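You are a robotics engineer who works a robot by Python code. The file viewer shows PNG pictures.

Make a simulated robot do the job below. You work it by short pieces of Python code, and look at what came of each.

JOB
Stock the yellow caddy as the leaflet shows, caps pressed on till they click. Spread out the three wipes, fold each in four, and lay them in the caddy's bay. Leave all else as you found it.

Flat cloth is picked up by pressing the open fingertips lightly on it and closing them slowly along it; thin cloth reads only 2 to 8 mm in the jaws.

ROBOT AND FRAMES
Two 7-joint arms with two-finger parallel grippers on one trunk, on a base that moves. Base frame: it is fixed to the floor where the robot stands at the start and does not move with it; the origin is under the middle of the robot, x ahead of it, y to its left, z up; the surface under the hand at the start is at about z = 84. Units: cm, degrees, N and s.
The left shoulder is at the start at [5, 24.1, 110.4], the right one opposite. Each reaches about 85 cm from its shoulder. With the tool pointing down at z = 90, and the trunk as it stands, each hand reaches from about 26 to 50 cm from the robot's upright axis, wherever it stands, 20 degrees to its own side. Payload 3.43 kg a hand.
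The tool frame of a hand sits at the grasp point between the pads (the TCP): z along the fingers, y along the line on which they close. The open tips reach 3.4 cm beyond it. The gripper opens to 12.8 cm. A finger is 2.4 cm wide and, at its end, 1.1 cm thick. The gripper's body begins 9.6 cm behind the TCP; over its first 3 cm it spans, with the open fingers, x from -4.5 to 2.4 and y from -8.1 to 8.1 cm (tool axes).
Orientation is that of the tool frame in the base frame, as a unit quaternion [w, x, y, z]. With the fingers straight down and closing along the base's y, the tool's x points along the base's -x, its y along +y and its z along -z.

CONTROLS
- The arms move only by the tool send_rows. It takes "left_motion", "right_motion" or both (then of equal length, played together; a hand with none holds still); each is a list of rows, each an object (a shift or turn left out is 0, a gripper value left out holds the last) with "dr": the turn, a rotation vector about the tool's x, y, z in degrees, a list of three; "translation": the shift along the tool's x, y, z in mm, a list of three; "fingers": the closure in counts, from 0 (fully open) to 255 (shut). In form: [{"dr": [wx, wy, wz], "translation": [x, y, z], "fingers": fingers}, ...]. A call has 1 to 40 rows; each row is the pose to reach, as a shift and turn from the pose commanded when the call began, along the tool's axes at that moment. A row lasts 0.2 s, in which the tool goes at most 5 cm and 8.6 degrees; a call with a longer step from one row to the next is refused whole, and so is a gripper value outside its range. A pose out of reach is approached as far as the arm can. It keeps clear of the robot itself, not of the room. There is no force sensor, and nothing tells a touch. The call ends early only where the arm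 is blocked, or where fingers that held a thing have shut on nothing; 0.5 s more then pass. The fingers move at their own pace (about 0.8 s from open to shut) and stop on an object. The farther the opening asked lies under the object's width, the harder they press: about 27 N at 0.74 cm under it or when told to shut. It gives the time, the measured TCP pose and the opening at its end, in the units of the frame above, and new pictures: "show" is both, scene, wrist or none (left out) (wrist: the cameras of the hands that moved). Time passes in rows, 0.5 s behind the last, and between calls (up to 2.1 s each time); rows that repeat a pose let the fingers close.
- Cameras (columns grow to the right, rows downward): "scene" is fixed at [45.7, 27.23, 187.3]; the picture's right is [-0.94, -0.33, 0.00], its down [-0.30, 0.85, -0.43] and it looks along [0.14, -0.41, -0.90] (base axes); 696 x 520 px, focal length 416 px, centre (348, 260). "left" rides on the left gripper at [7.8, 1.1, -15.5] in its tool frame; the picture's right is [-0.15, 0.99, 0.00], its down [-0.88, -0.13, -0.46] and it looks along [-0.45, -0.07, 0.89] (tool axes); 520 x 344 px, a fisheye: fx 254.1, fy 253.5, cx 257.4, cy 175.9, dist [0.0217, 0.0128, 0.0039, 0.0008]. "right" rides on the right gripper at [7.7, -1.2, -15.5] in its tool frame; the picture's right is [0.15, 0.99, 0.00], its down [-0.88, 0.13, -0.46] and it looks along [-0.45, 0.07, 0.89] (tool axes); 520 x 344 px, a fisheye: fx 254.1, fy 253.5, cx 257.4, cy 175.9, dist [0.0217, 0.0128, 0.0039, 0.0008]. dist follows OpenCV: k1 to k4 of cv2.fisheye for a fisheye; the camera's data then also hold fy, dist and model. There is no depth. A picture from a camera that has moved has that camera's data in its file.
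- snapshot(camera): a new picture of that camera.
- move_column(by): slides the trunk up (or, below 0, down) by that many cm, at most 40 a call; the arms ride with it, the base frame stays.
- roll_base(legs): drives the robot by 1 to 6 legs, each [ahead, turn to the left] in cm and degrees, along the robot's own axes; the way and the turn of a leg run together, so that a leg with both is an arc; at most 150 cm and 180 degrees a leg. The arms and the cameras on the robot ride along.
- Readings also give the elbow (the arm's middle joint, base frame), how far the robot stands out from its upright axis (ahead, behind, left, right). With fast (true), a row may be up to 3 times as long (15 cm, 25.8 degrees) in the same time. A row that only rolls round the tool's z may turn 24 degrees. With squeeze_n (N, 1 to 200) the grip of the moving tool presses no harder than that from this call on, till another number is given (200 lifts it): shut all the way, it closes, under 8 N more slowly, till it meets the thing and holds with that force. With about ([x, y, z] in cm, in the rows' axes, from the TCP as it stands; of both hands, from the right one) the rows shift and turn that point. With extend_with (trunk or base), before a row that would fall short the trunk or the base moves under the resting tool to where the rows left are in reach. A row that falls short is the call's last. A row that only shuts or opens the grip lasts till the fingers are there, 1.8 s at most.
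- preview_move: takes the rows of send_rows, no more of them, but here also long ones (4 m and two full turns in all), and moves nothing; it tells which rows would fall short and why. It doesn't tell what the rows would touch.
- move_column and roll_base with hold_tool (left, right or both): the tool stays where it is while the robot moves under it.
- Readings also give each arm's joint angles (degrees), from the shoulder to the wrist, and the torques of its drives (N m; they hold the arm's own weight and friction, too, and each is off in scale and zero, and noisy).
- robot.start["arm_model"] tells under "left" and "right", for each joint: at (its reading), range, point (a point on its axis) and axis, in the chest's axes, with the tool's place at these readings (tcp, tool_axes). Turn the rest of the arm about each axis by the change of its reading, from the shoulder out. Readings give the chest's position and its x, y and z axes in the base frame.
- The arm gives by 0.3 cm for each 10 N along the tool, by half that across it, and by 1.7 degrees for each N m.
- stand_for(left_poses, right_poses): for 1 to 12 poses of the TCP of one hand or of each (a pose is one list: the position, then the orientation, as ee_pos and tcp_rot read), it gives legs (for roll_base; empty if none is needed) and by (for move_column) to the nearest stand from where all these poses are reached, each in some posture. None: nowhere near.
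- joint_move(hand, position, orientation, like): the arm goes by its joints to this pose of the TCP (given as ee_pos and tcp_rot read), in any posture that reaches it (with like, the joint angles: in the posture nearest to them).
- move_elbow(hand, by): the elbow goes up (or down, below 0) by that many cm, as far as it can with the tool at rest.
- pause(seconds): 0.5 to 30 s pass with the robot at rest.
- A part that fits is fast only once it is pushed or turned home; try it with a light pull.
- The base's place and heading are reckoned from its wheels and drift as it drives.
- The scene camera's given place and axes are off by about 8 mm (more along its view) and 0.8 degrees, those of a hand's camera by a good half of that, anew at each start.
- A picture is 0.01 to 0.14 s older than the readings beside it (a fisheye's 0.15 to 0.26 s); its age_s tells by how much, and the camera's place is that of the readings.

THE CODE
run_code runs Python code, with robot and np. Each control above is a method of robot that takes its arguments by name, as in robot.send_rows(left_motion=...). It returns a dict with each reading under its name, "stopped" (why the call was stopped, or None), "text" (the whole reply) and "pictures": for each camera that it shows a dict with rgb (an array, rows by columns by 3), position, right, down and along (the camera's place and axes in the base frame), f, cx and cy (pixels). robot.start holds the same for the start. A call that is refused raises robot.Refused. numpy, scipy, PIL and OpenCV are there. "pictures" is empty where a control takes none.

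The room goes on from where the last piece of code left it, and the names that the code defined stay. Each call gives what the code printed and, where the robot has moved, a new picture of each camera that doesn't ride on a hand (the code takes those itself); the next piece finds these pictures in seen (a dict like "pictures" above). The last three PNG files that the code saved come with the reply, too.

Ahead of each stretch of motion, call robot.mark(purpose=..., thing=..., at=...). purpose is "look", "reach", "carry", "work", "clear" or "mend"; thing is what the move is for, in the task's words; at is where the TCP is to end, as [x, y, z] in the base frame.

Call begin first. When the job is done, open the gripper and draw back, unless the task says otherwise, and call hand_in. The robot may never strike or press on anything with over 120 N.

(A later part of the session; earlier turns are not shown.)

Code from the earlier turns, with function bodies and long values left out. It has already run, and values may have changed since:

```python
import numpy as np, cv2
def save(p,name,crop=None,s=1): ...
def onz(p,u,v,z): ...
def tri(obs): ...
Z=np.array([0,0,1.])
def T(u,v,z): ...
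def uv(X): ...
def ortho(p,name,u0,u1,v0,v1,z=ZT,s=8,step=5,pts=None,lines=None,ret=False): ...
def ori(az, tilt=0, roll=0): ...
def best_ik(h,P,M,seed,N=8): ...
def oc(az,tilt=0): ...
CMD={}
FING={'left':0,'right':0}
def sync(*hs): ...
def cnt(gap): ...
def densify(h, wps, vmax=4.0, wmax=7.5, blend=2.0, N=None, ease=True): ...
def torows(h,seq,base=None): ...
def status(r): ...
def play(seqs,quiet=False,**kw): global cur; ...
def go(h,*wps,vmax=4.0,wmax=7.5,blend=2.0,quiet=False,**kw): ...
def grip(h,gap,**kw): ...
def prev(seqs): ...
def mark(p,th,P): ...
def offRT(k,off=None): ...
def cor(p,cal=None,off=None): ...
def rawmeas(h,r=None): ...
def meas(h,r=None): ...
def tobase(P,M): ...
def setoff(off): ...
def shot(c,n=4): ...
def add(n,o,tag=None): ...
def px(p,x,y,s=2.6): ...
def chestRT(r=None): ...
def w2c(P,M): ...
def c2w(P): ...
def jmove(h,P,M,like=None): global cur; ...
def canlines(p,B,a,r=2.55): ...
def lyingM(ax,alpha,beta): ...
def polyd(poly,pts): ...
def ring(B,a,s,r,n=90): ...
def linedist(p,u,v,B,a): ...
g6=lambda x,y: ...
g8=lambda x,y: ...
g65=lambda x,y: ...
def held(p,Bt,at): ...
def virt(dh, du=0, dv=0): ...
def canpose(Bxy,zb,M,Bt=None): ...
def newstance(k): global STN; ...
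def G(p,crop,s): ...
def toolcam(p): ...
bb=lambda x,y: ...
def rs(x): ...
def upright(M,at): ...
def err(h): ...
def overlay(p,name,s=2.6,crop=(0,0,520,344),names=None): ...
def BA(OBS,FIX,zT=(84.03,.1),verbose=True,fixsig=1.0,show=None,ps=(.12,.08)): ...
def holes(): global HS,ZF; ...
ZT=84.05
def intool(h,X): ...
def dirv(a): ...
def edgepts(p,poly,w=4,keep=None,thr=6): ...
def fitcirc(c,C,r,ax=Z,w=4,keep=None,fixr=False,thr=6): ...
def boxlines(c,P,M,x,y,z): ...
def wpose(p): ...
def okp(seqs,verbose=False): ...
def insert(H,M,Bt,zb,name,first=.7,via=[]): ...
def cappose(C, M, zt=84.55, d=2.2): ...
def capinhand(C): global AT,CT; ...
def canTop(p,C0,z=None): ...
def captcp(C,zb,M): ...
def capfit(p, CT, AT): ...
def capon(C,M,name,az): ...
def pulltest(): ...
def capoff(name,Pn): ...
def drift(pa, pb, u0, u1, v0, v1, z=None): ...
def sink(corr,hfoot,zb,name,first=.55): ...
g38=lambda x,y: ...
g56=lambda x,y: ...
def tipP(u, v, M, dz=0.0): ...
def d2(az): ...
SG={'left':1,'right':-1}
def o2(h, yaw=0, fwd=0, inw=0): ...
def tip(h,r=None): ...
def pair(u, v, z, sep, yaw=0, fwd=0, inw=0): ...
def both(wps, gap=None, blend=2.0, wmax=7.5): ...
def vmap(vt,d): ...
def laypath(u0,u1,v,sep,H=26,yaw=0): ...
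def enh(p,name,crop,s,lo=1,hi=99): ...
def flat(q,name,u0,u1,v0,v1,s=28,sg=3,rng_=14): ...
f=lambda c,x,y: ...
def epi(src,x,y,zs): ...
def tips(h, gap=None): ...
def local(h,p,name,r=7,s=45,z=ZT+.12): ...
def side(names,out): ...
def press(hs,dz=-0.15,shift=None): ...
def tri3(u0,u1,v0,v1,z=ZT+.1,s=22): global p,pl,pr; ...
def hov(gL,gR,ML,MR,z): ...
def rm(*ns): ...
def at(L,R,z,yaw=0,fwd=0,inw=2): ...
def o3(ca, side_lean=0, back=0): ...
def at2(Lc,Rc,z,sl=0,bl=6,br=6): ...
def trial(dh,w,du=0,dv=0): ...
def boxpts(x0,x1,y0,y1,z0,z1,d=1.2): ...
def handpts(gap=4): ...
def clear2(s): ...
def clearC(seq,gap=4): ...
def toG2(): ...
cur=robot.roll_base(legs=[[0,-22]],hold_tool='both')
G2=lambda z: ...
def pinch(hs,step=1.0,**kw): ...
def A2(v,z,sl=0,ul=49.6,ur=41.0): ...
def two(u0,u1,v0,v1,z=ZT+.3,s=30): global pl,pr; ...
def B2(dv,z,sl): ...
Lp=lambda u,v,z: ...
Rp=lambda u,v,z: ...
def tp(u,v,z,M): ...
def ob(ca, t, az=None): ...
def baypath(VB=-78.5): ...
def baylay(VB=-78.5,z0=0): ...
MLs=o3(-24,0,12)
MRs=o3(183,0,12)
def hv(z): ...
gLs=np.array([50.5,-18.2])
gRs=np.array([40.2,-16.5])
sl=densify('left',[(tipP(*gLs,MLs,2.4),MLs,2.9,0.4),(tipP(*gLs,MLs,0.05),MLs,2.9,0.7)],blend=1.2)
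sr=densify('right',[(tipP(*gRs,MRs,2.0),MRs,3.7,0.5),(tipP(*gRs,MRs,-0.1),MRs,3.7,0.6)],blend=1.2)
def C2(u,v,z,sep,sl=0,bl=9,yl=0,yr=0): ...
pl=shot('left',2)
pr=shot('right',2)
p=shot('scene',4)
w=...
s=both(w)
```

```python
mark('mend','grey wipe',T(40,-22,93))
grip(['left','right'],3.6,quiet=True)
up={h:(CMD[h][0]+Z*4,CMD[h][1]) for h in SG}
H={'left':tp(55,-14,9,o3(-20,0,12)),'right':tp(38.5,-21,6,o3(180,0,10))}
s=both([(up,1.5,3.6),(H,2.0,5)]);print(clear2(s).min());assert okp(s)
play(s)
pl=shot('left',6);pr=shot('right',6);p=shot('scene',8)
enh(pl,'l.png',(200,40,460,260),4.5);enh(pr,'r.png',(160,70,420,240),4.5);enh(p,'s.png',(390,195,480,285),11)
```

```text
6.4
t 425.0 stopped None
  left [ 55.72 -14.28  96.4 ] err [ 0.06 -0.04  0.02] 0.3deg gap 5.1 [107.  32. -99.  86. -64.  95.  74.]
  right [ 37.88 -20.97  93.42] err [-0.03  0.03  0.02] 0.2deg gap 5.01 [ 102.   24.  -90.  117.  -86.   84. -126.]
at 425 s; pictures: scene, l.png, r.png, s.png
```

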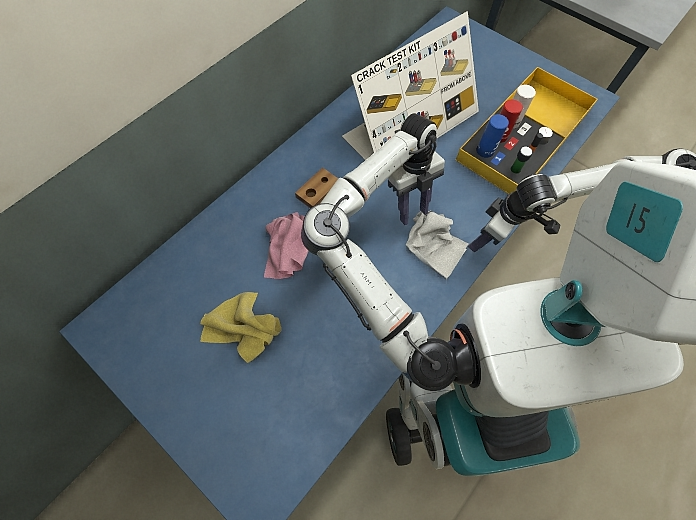

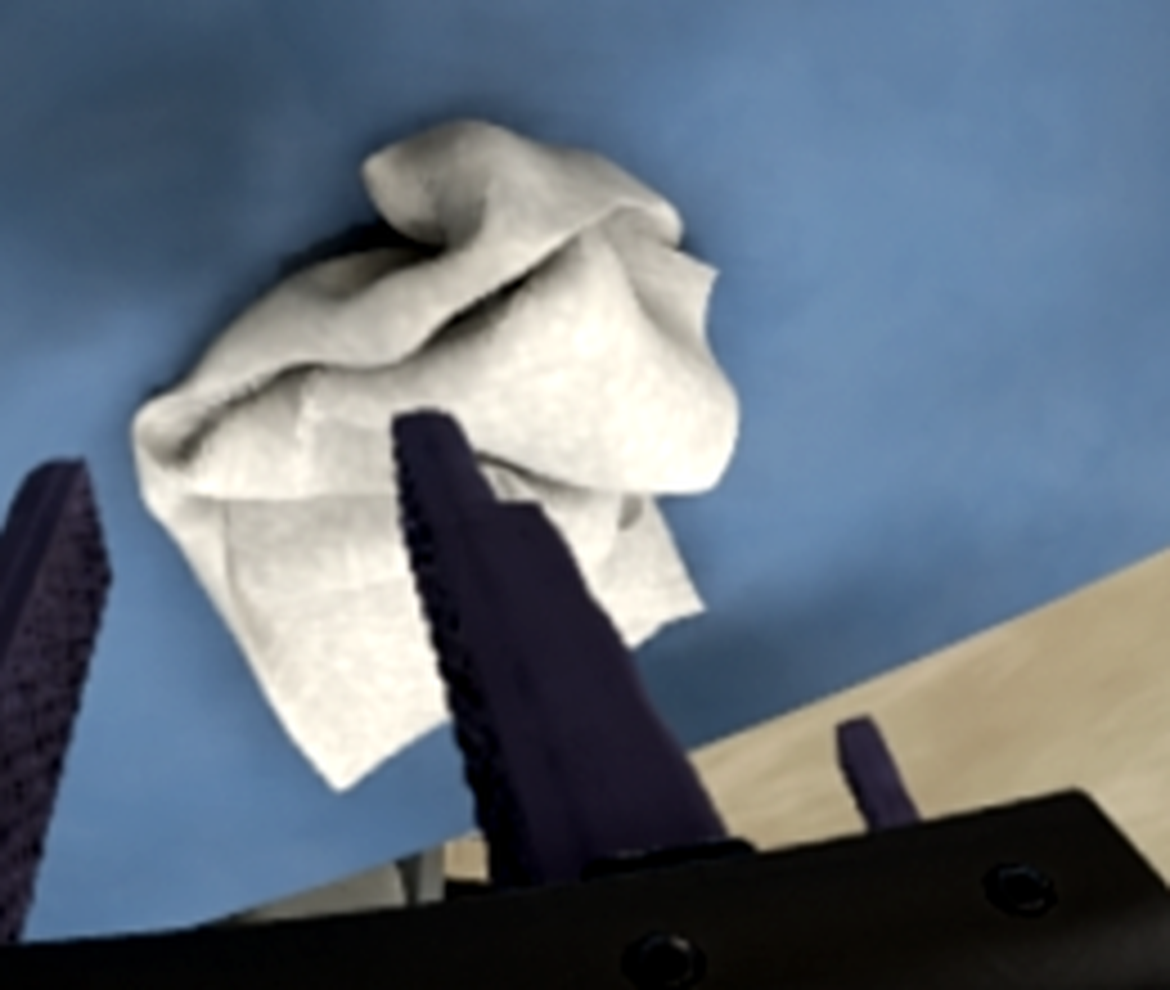

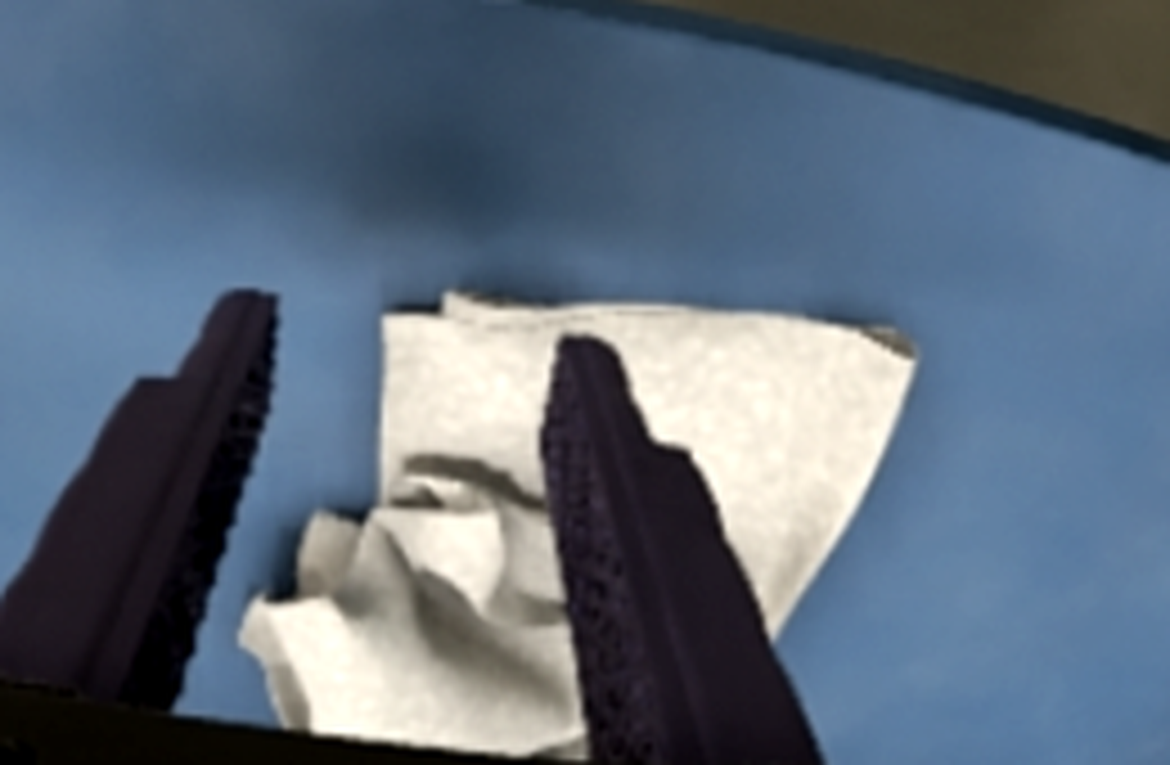

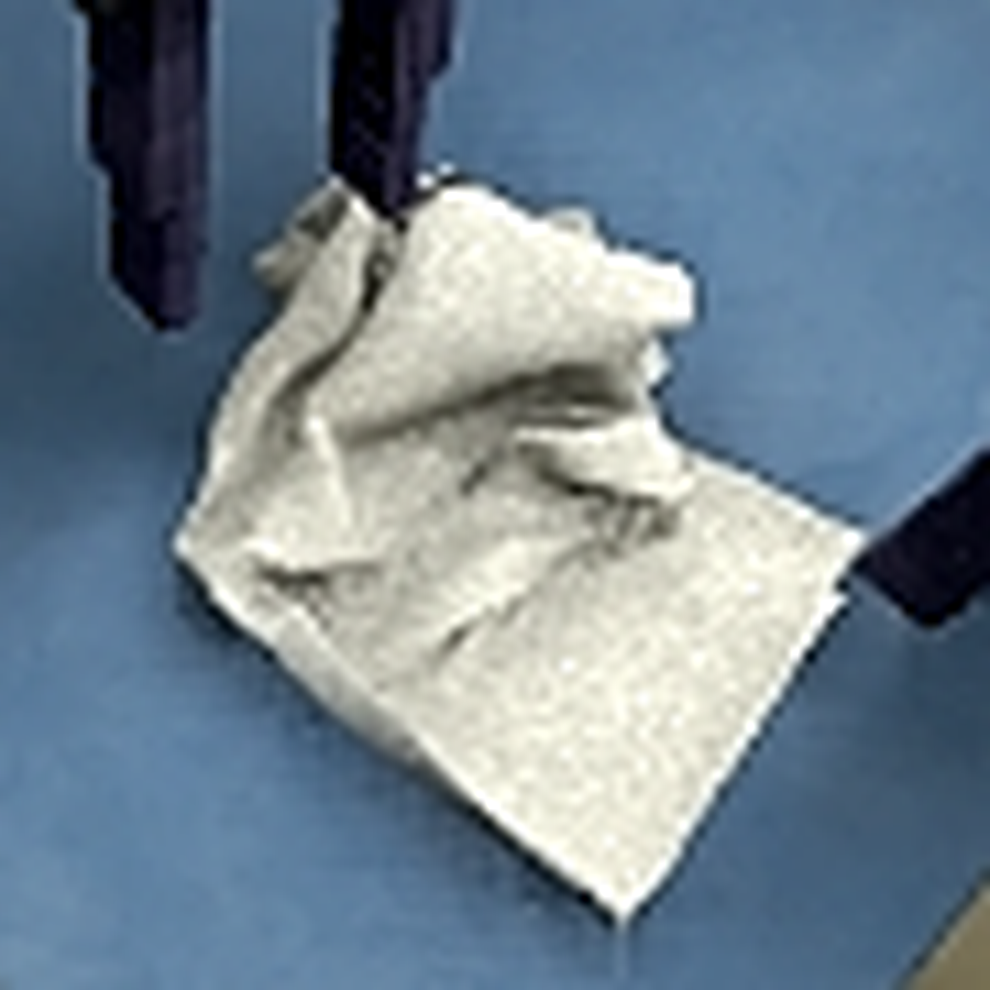

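```python
cr=cor(pr);cl=cor(pl);cs=cor(p)
fr=lambda x,y:(cr,160+x/4.5-.5,70+y/4.5-.5);fl=lambda x,y:(cl,200+x/4.5-.5,40+y/4.5-.5)
X,e=tri([fr(384,316),fl(706,610)])[:2];print(uv(X),e)
for q in[(384,316),(443,292),(443,315),(380,505)]: print(uv(onz(*fr(*q),ZT+.3)))
ortho(cr,'a.png',36,50,-27,-8,z=ZT+.3,s=50,step=1)
```

```text
[ 40.36 -21.65  84.88] [0.03, 0.03]
[ 40.66 -21.68  84.35]
[ 39.81 -20.4   84.35]
[ 40.42 -20.31  84.35]
[ 46.37 -21.14  84.35]
at 425 s; pictures: a.png
```

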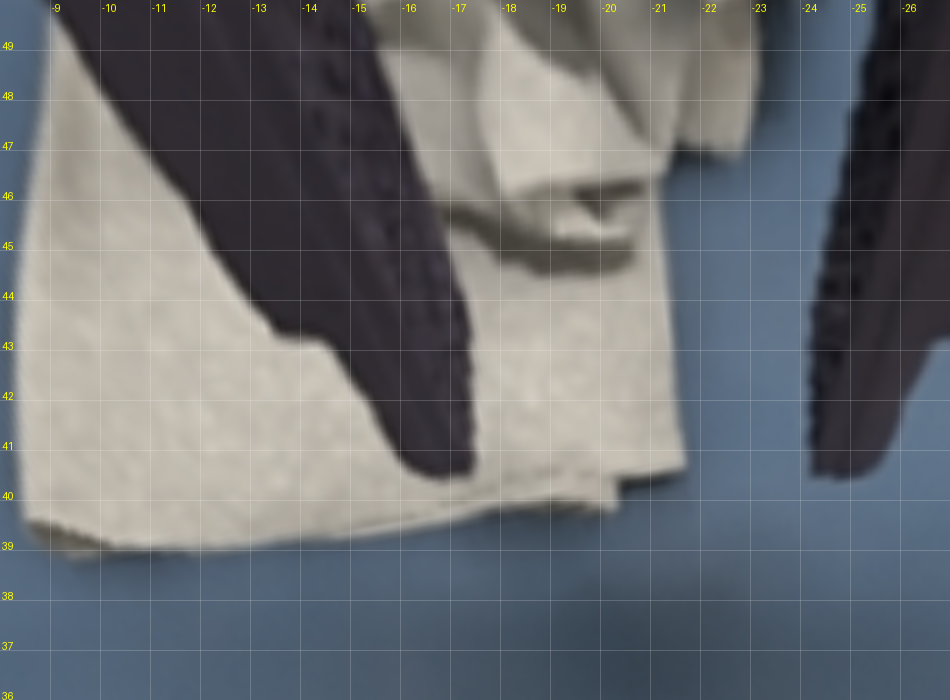

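```python
MLc=o3(4,0,0);gc=np.array([42.0,-21.2])
sr=densify('right',[(*tp(36,-37,8,oc(110,4)),4.2,2.5)])
sl=densify('left',[(*tp(50,-17,8,o3(-8,0,5)),3,1.5),(tipP(*gc,MLc,4),MLc,2.3,2),(tipP(*gc,MLc,1.6),MLc,2.3,1)])
sl=[(*CMD['left'],FING['left'])]*3+sl
s={'left':sl,'right':sr};print(len(sl),len(sr),clear2(s),clearC(sr).min());assert okp(s) and clear2(s).min()>2.5
mark('mend','grey wipe',tipP(*gc,MLc))
play(s)
pl=shot('left');local('left',pl,'a.png',r=5,s=80,z=ZT+.4)
```

```text
17 12 [10.2  9.8  8.7  7.   5.2  4.3  4.5  4.3  3.6  3.2  4.1  3.5  2.2  2.1  2.   2.   2. ] 6.2
Traceback (most recent call last):
  File "code155", line 5, in <module>
    s={'left':sl,'right':sr};print(len(sl),len(sr),clear2(s),clearC(sr).min());assert okp(s) and clear2(s).min()>2.5
                                                                                      ^^^^^^^^^^^^^^^^^^^^^^^^^^^^^^
AssertionError
at 425 s; pictures: scene
```

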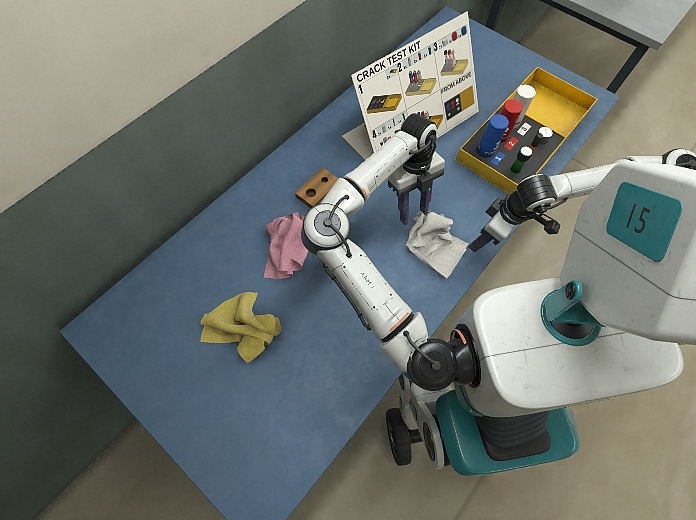

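```python
sr=densify('right',[(*tp(34,-38,8,oc(125,6)),4.2,2.5)])
s={'left':sl,'right':sr};print(len(sl),len(sr),clear2(s),clearC(sr).min());assert okp(s) and clear2(s).min()>2.5
mark('mend','grey wipe',tipP(*gc,MLc))
play(s)
pl=shot('left');local('left',pl,'a.png',r=5,s=80,z=ZT+.4)
```

```text
17 10 [10.3  9.8  8.7  7.4  6.7  7.   7.9  8.1  7.6  6.4  4.9  3.6  2.8  2.5  2.8  3.1  3.1] 6.2
Traceback (most recent call last):
  File "code156", line 2, in <module>
    s={'left':sl,'right':sr};print(len(sl),len(sr),clear2(s),clearC(sr).min());assert okp(s) and clear2(s).min()>2.5
                                                                                      ^^^^^^^^^^^^^^^^^^^^^^^^^^^^^^
AssertionError
at 425 s; pictures: scene
```

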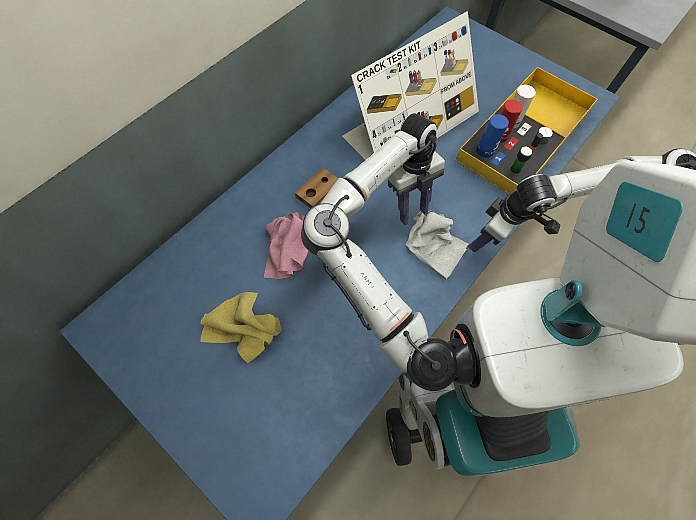

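```python
sr=densify('right',[(*tp(34,-38.5,8,oc(125,12)),4.2,2.5)])
s={'left':sl,'right':sr};print(len(sl),len(sr),clear2(s),clearC(sr).min());assert clear2(s).min()>2.5 and okp(s)
mark('mend','grey wipe',tipP(*gc,MLc))
play(s)
pl=shot('left');local('left',pl,'a.png',r=5,s=80,z=ZT+.4)
```

```text
17 10 [10.2  9.6  8.2  7.   6.6  7.4  8.2  8.5  8.6  7.8  6.5  5.5  4.8  4.4  4.6  4.7  4.8] 5.8
t 428.7 stopped None
  left [ 42.03 -21.19  89.06] err [0.03 0.01 0.01] 0.4deg gap 2.46 [ 108.   13. -106.  100.  -74.   76.  126.]
  right [ 34.39 -39.06  95.4 ] err [-0.01  0.02  0.02] 0.3deg gap 4.31 [ 102.   38.  -93.   89.  -69.   99. -113.]
at 429 s; pictures: scene, a.png
```

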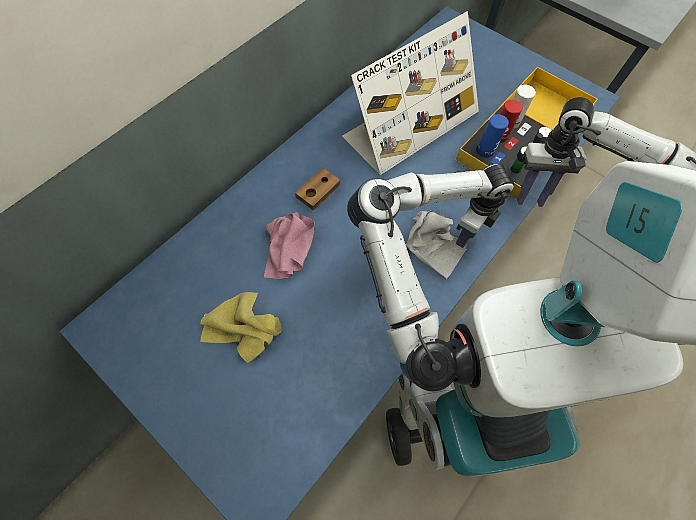

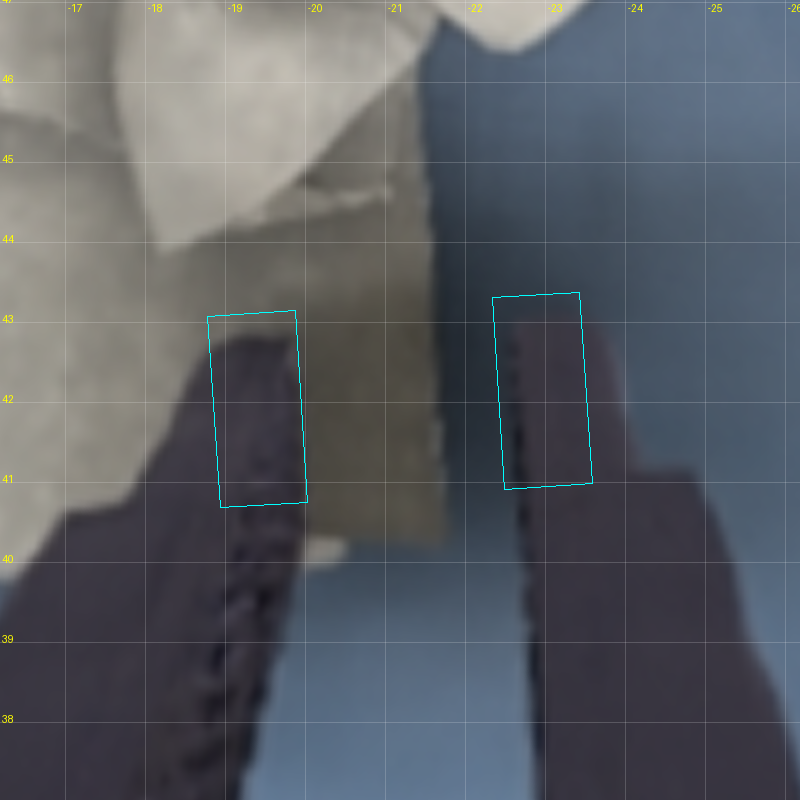

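```python
press('left',-0.15,shift={'left':(-0.1,-0.1)})
pinch('left',step=1.2)
assert cur['left_finger_gap']>0.05
w=[(*tp(41.5,-19,3,MLc),None,1.0),(*tp(40.5,-10,9.5,o3(0,0,0)),None,2.0)]
assert okp({'left':densify('left',w)})
go('left',*w)
p=shot('scene',6);pl=shot('left');enh(p,'s.png',(380,190,490,300),9);save(pl,'l.png',None,2);pr=shot('right');save(pr,'r.png',None,2)
```

```text
t 429.8 stopped None
  left [ 41.89 -21.3   87.6 ] err [-0.01  0.    0.3 ] 0.5deg gap 2.49 [ 107.   12. -107.  100.  -75.   75.  127.]
  right [ 34.37 -39.04  95.42] err [-0.03  0.04  0.04] 0.3deg gap 4.31 [ 102.   38.  -93.   89.  -69.   99. -113.]
t 436.0 stopped None
  left [ 41.91 -21.3   87.61] err [0.01 0.   0.31] 0.3deg gap 0.17 [ 107.   13. -107.  100.  -75.   75.  127.]
  right [ 34.36 -39.04  95.42] err [-0.04  0.04  0.04] 0.3deg gap 4.31 [ 102.   38.  -93.   89.  -69.   99. -113.]
t 438.8 stopped None
  left [ 40.5  -10.03  96.98] err [-0.   -0.03  0.03] 0.3deg gap 0.17 [120.  30. -99. 123. -65.  82. 130.]
  right [ 34.38 -39.07  95.4 ] err [-0.02  0.01  0.02] 0.3deg gap 4.31 [ 102.   38.  -93.   89.  -69.   99. -113.]
at 440 s; pictures: scene, s.png, l.png, r.png
```

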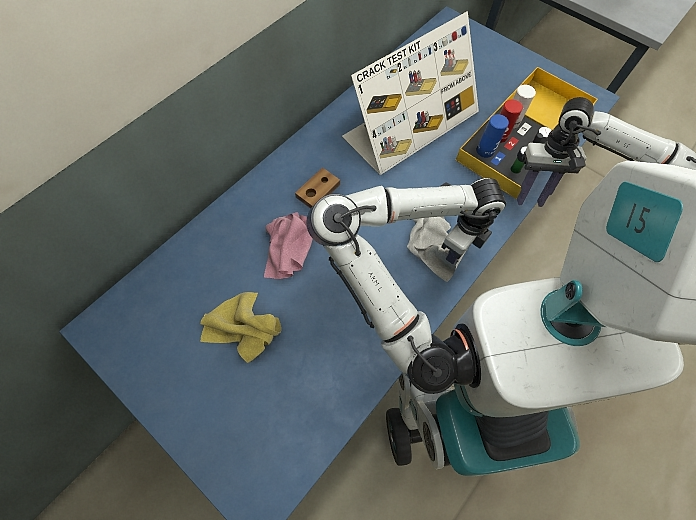

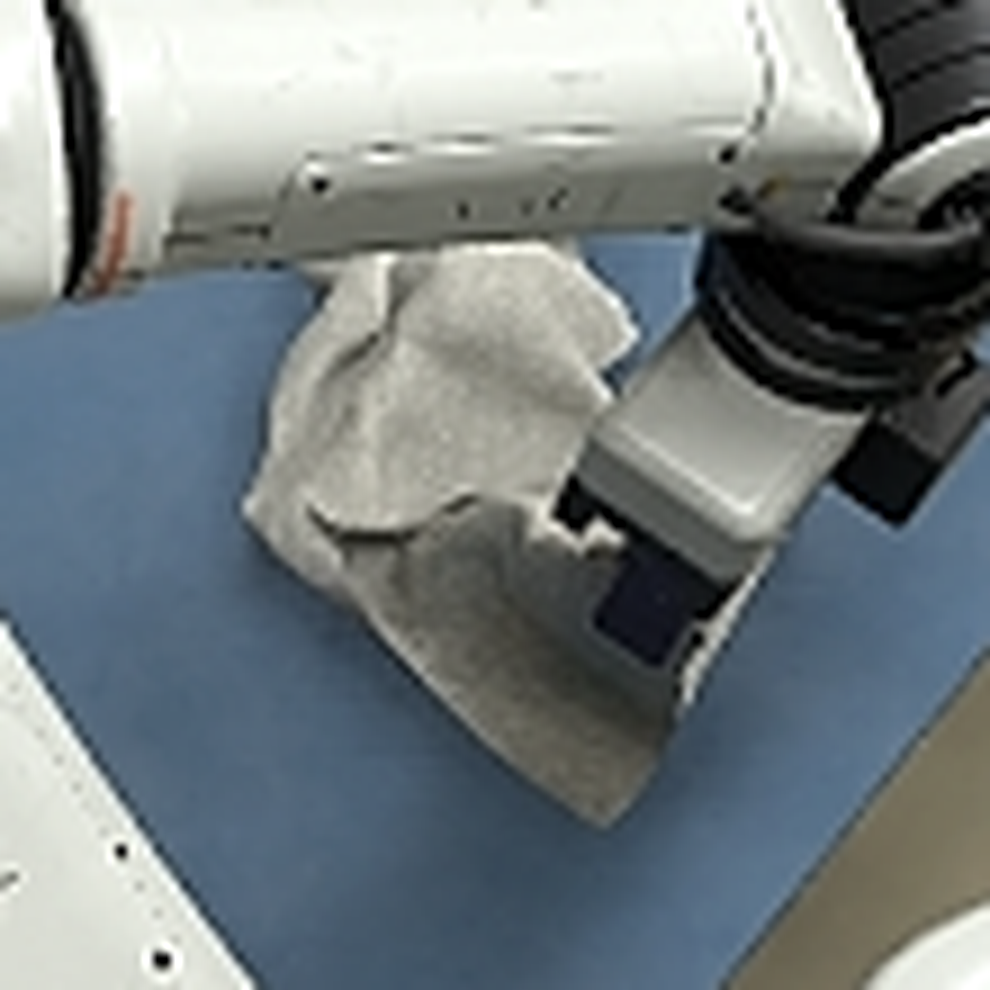

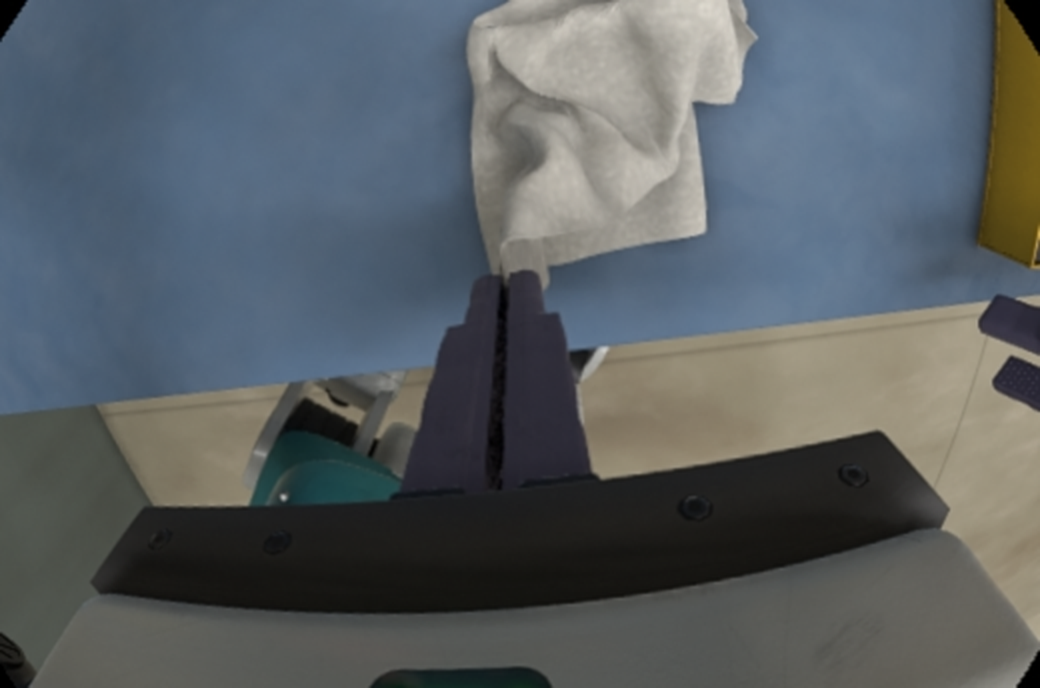

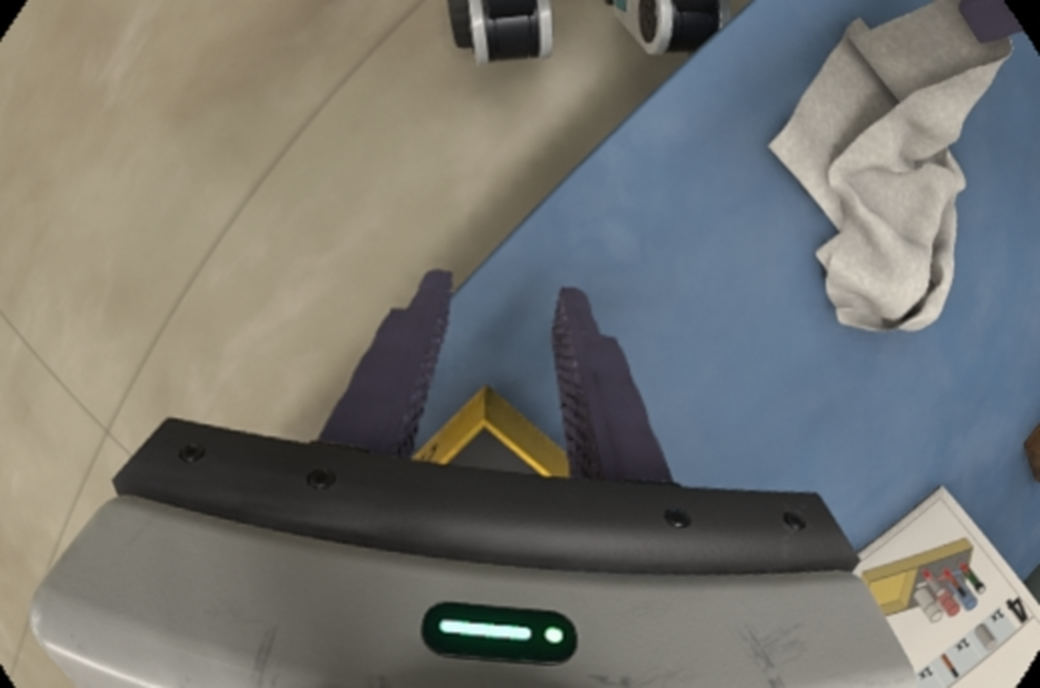

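```python
mark('mend','grey wipe',T(41.5,-18.7,88))
cur=robot.roll_base(legs=[[0,19]]);newstance(8);status(cur)
pr=shot('right');save(pr,'r.png',None,2);ortho(cor(pr),'a.png',33,60,-30,3,z=ZT+.15,s=28,step=1)
```

```text
t 441.1 stopped None
  left [43.57  0.4  96.97] err [0. 0. 0.] 0.0deg gap 0.17 [120.  30. -99. 123. -65.  82. 130.]
  right [ 47.37 -29.13  95.38] err [0. 0. 0.] 0.0deg gap 4.31 [ 102.   38.  -93.   89.  -69.   99. -113.]
at 441 s; pictures: scene, r.png, a.png
```

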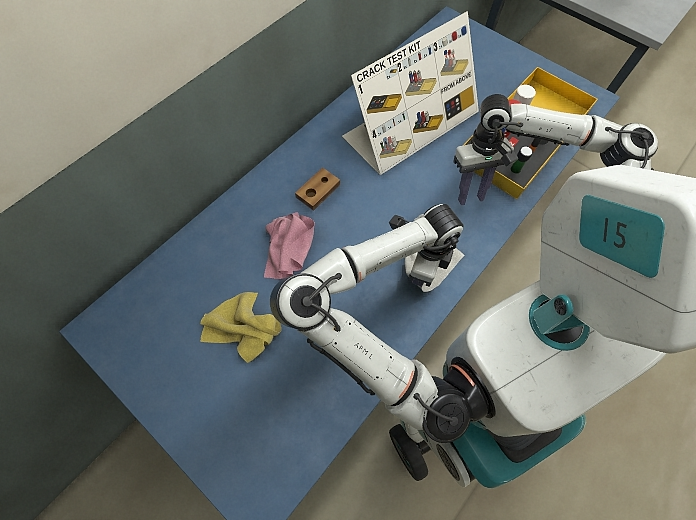

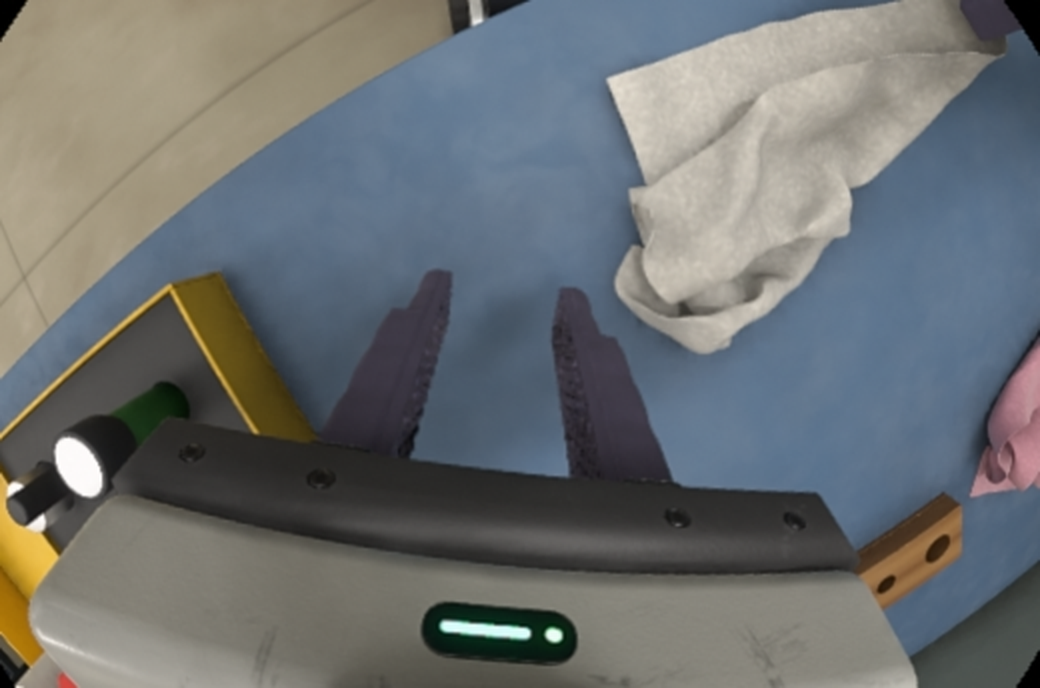

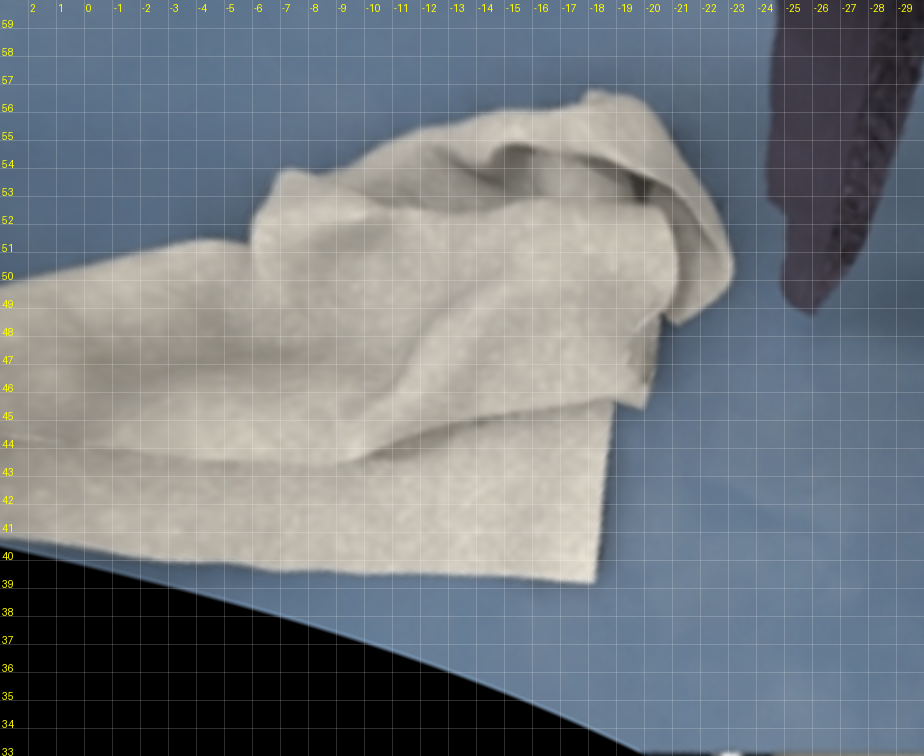

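```python
MR=o2('right',-3,0,2);gR=np.array([40.55,-16.65])
sl=densify('left',[(*tp(42.5,4.5,5,o3(0,0,0)),None,1.3)])
sr=densify('right',[(tipP(*gR,MR,4),MR,4.0,2.2),(tipP(*gR,MR,1.5),MR,4.0,1.0)])
s={'left':sl,'right':sr};print(len(sl),len(sr),clear2(s));assert clear2(s).min()>2.5 and okp(s)
mark('mend','grey wipe',tipP(*gR,MR))
play(s)
pr=shot('right');local('right',pr,'a.png')
```

```text
7 12 [13.1 11.9 10.8  9.8  8.7  7.4  5.9  4.4  3.4  3.2  3.2  3.2]
t 443.7 stopped None
  left [42.51  4.53 92.4 ] err [ 0.01  0.03 -0.05] 0.2deg gap 0.17 [ 115.   37. -101.  134.  -73.   80.  114.]
  right [ 40.53 -16.71  89.01] err [-0.02  0.05  0.02] 0.2deg gap 4.03 [ 105.   33. -101.  121.  -80.   80.  -22.]
at 444 s; pictures: scene, a.png
```

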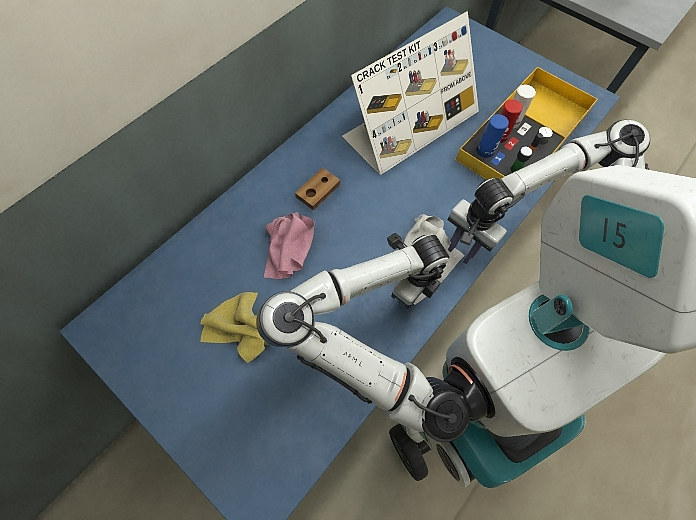

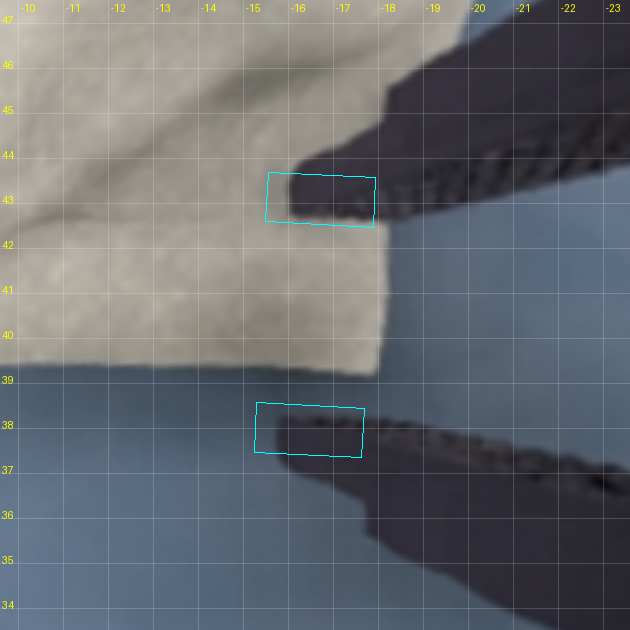

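```python
press('right',-0.22,shift={'right':(0,0.3)})
pinch('right',step=1.2)
assert cur['right_finger_gap']>0.05
def pairX(u,v,z,sep,fwd=0,inw=3):
    d=pair(u,v,z,sep,0,fwd,inw);M=oc(0,fwd);d['left']=tp(u,v+sep/2,z,M);return d
w=[(pairX(43,-6.5,7,23,0),1.5),(pairX(52,-8,20,25.2,8),2.8),(pairX(64,-8.5,33,25.3,22,6),2.8)]
w3=[(pairX(66.5,-8.5,27.5,25.3,20,6),2.0),(pairX(62,-8.5,21,25.3,14,6),2.0),(pairX(43,-8.5,3,25.3,0,4),2.5),(pairX(39,-8.5,0.8,25.3,0,3),1.5)]
assert okp(both(w+w3))
mark('mend','grey wipe',w[-1][0]['right'][0])
play(both(w))
shot('scene',2)
pl=shot('left',1);pr=shot('right',1);p=shot('scene',1)
save(p,'s.png',(310,100,510,300),5);save(pl,'l.png',None,2);save(pr,'r.png',None,2)
```

```text
t 444.8 stopped None
  left [42.44  4.55 92.42] err [-0.06  0.05 -0.03] 0.2deg gap 0.17 [ 115.   37. -101.  134.  -73.   80.  114.]
  right [ 40.53 -16.49  87.64] err [-0.01 -0.02  0.37] 0.5deg gap 4.0 [ 103.   32. -102.  122.  -82.   78.  -21.]
t 451.2 stopped None
  left [42.45  4.56 92.44] err [-0.05  0.06 -0.01] 0.2deg gap 0.17 [ 115.   37. -101.  134.  -73.   80.  114.]
  right [ 40.69 -16.39  87.64] err [0.15 0.08 0.37] 0.7deg gap 0.2 [ 103.   32. -102.  121.  -83.   78.  -21.]
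t 455.4 stopped None
  left [ 62.61   3.75 120.26] err [-0.12 -0.4   0.06] 1.5deg gap 0.2 [ 139.   30. -100.   84.  -70.  102.   72.]
  right [ 62.67 -20.73 120.23] err [-0.06  0.77  0.04] 1.5deg gap 0.2 [123.  12. -86.  52. -72.  95. -67.]
at 456 s; pictures: scene, s.png, l.png, r.png
```

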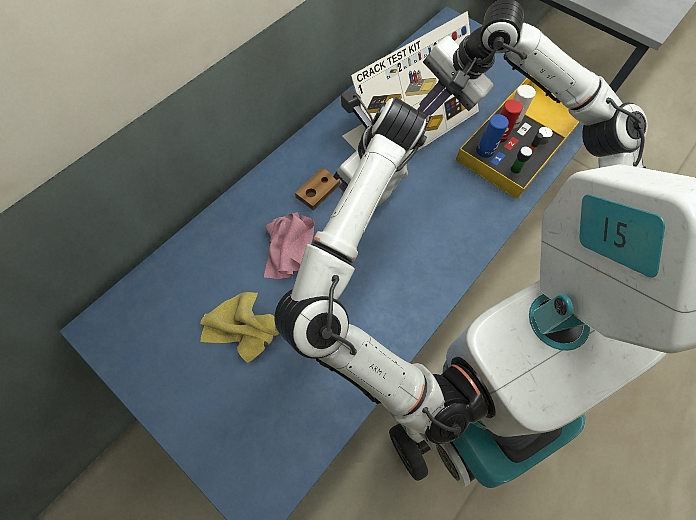

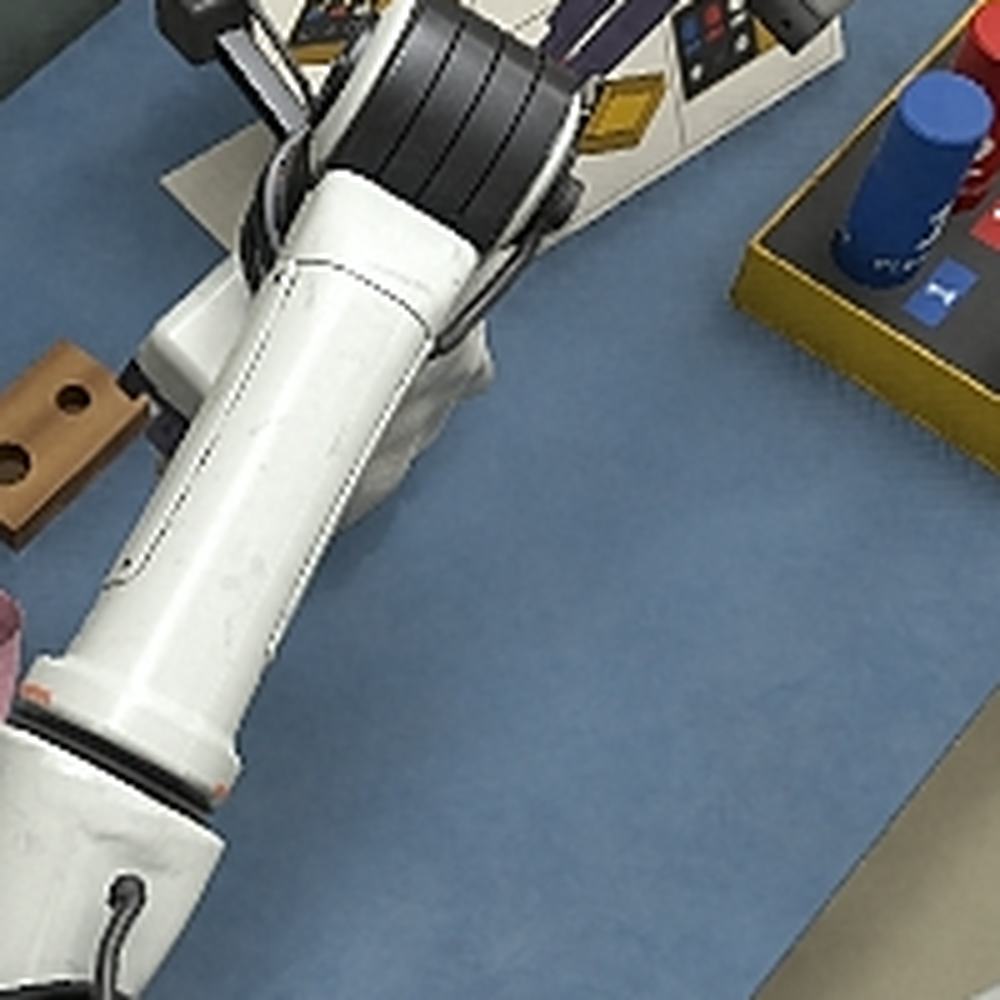

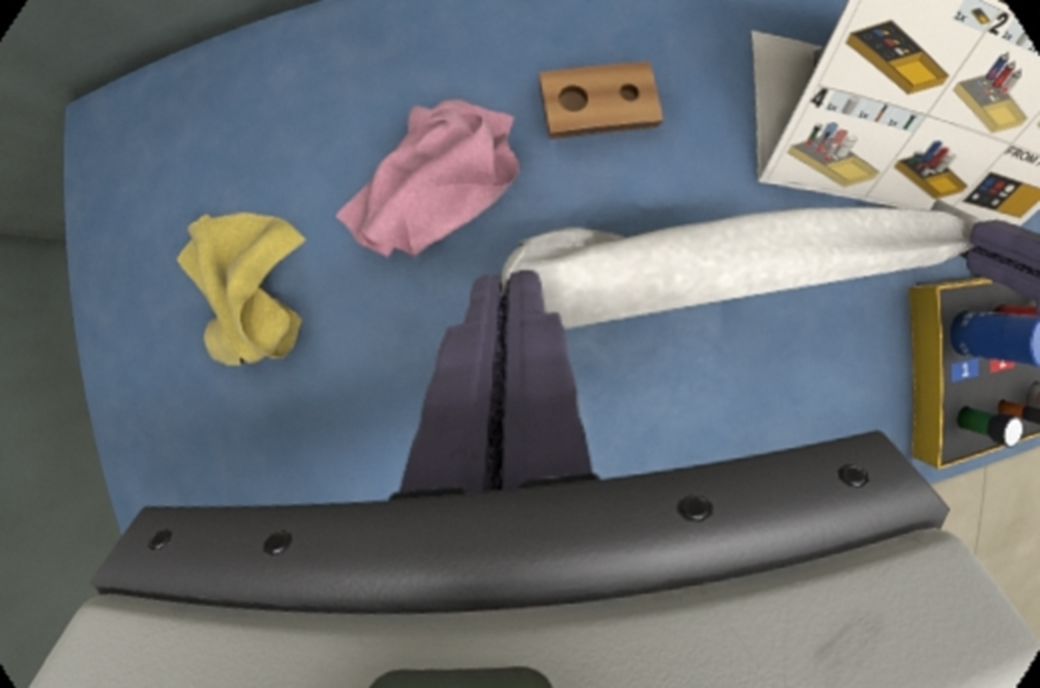

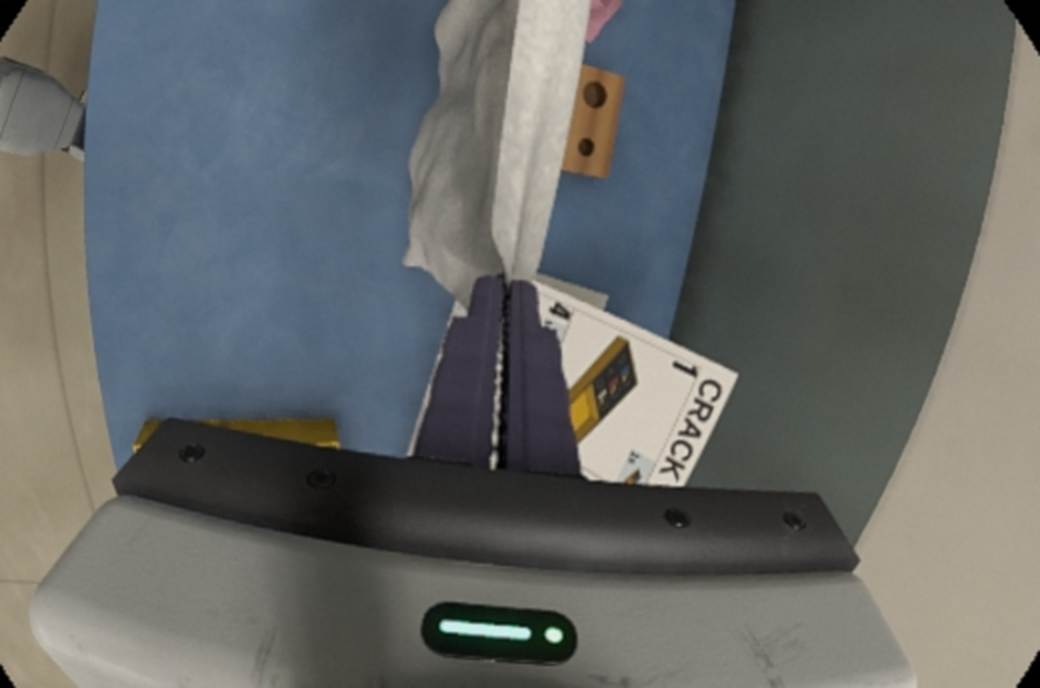

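```python
s=both([(pairX(65,-8.5,32,23.8,22,6),1.0)],blend=1.2);play(s)
shot('scene',2)
pl=shot('left',2);pr=shot('right',2);p=shot('scene',3)
enh(p,'s.png',(340,130,440,230),9);enh(pl,'l.png',(220,70,520,200),4.5);enh(pr,'r.png',(170,0,320,170),6)
```

```text
t 459.1 stopped None
  left [ 63.67   3.38 119.24] err [-0.06 -0.02  0.04] 0.5deg gap 0.17 [ 138.   29. -101.   83.  -71.  101.   72.]
  right [ 63.69 -20.52 119.28] err [-0.05  0.23  0.09] 0.6deg gap 0.2 [122.  10. -86.  51. -73.  94. -67.]
at 460 s; pictures: scene, s.png, l.png, r.png
```

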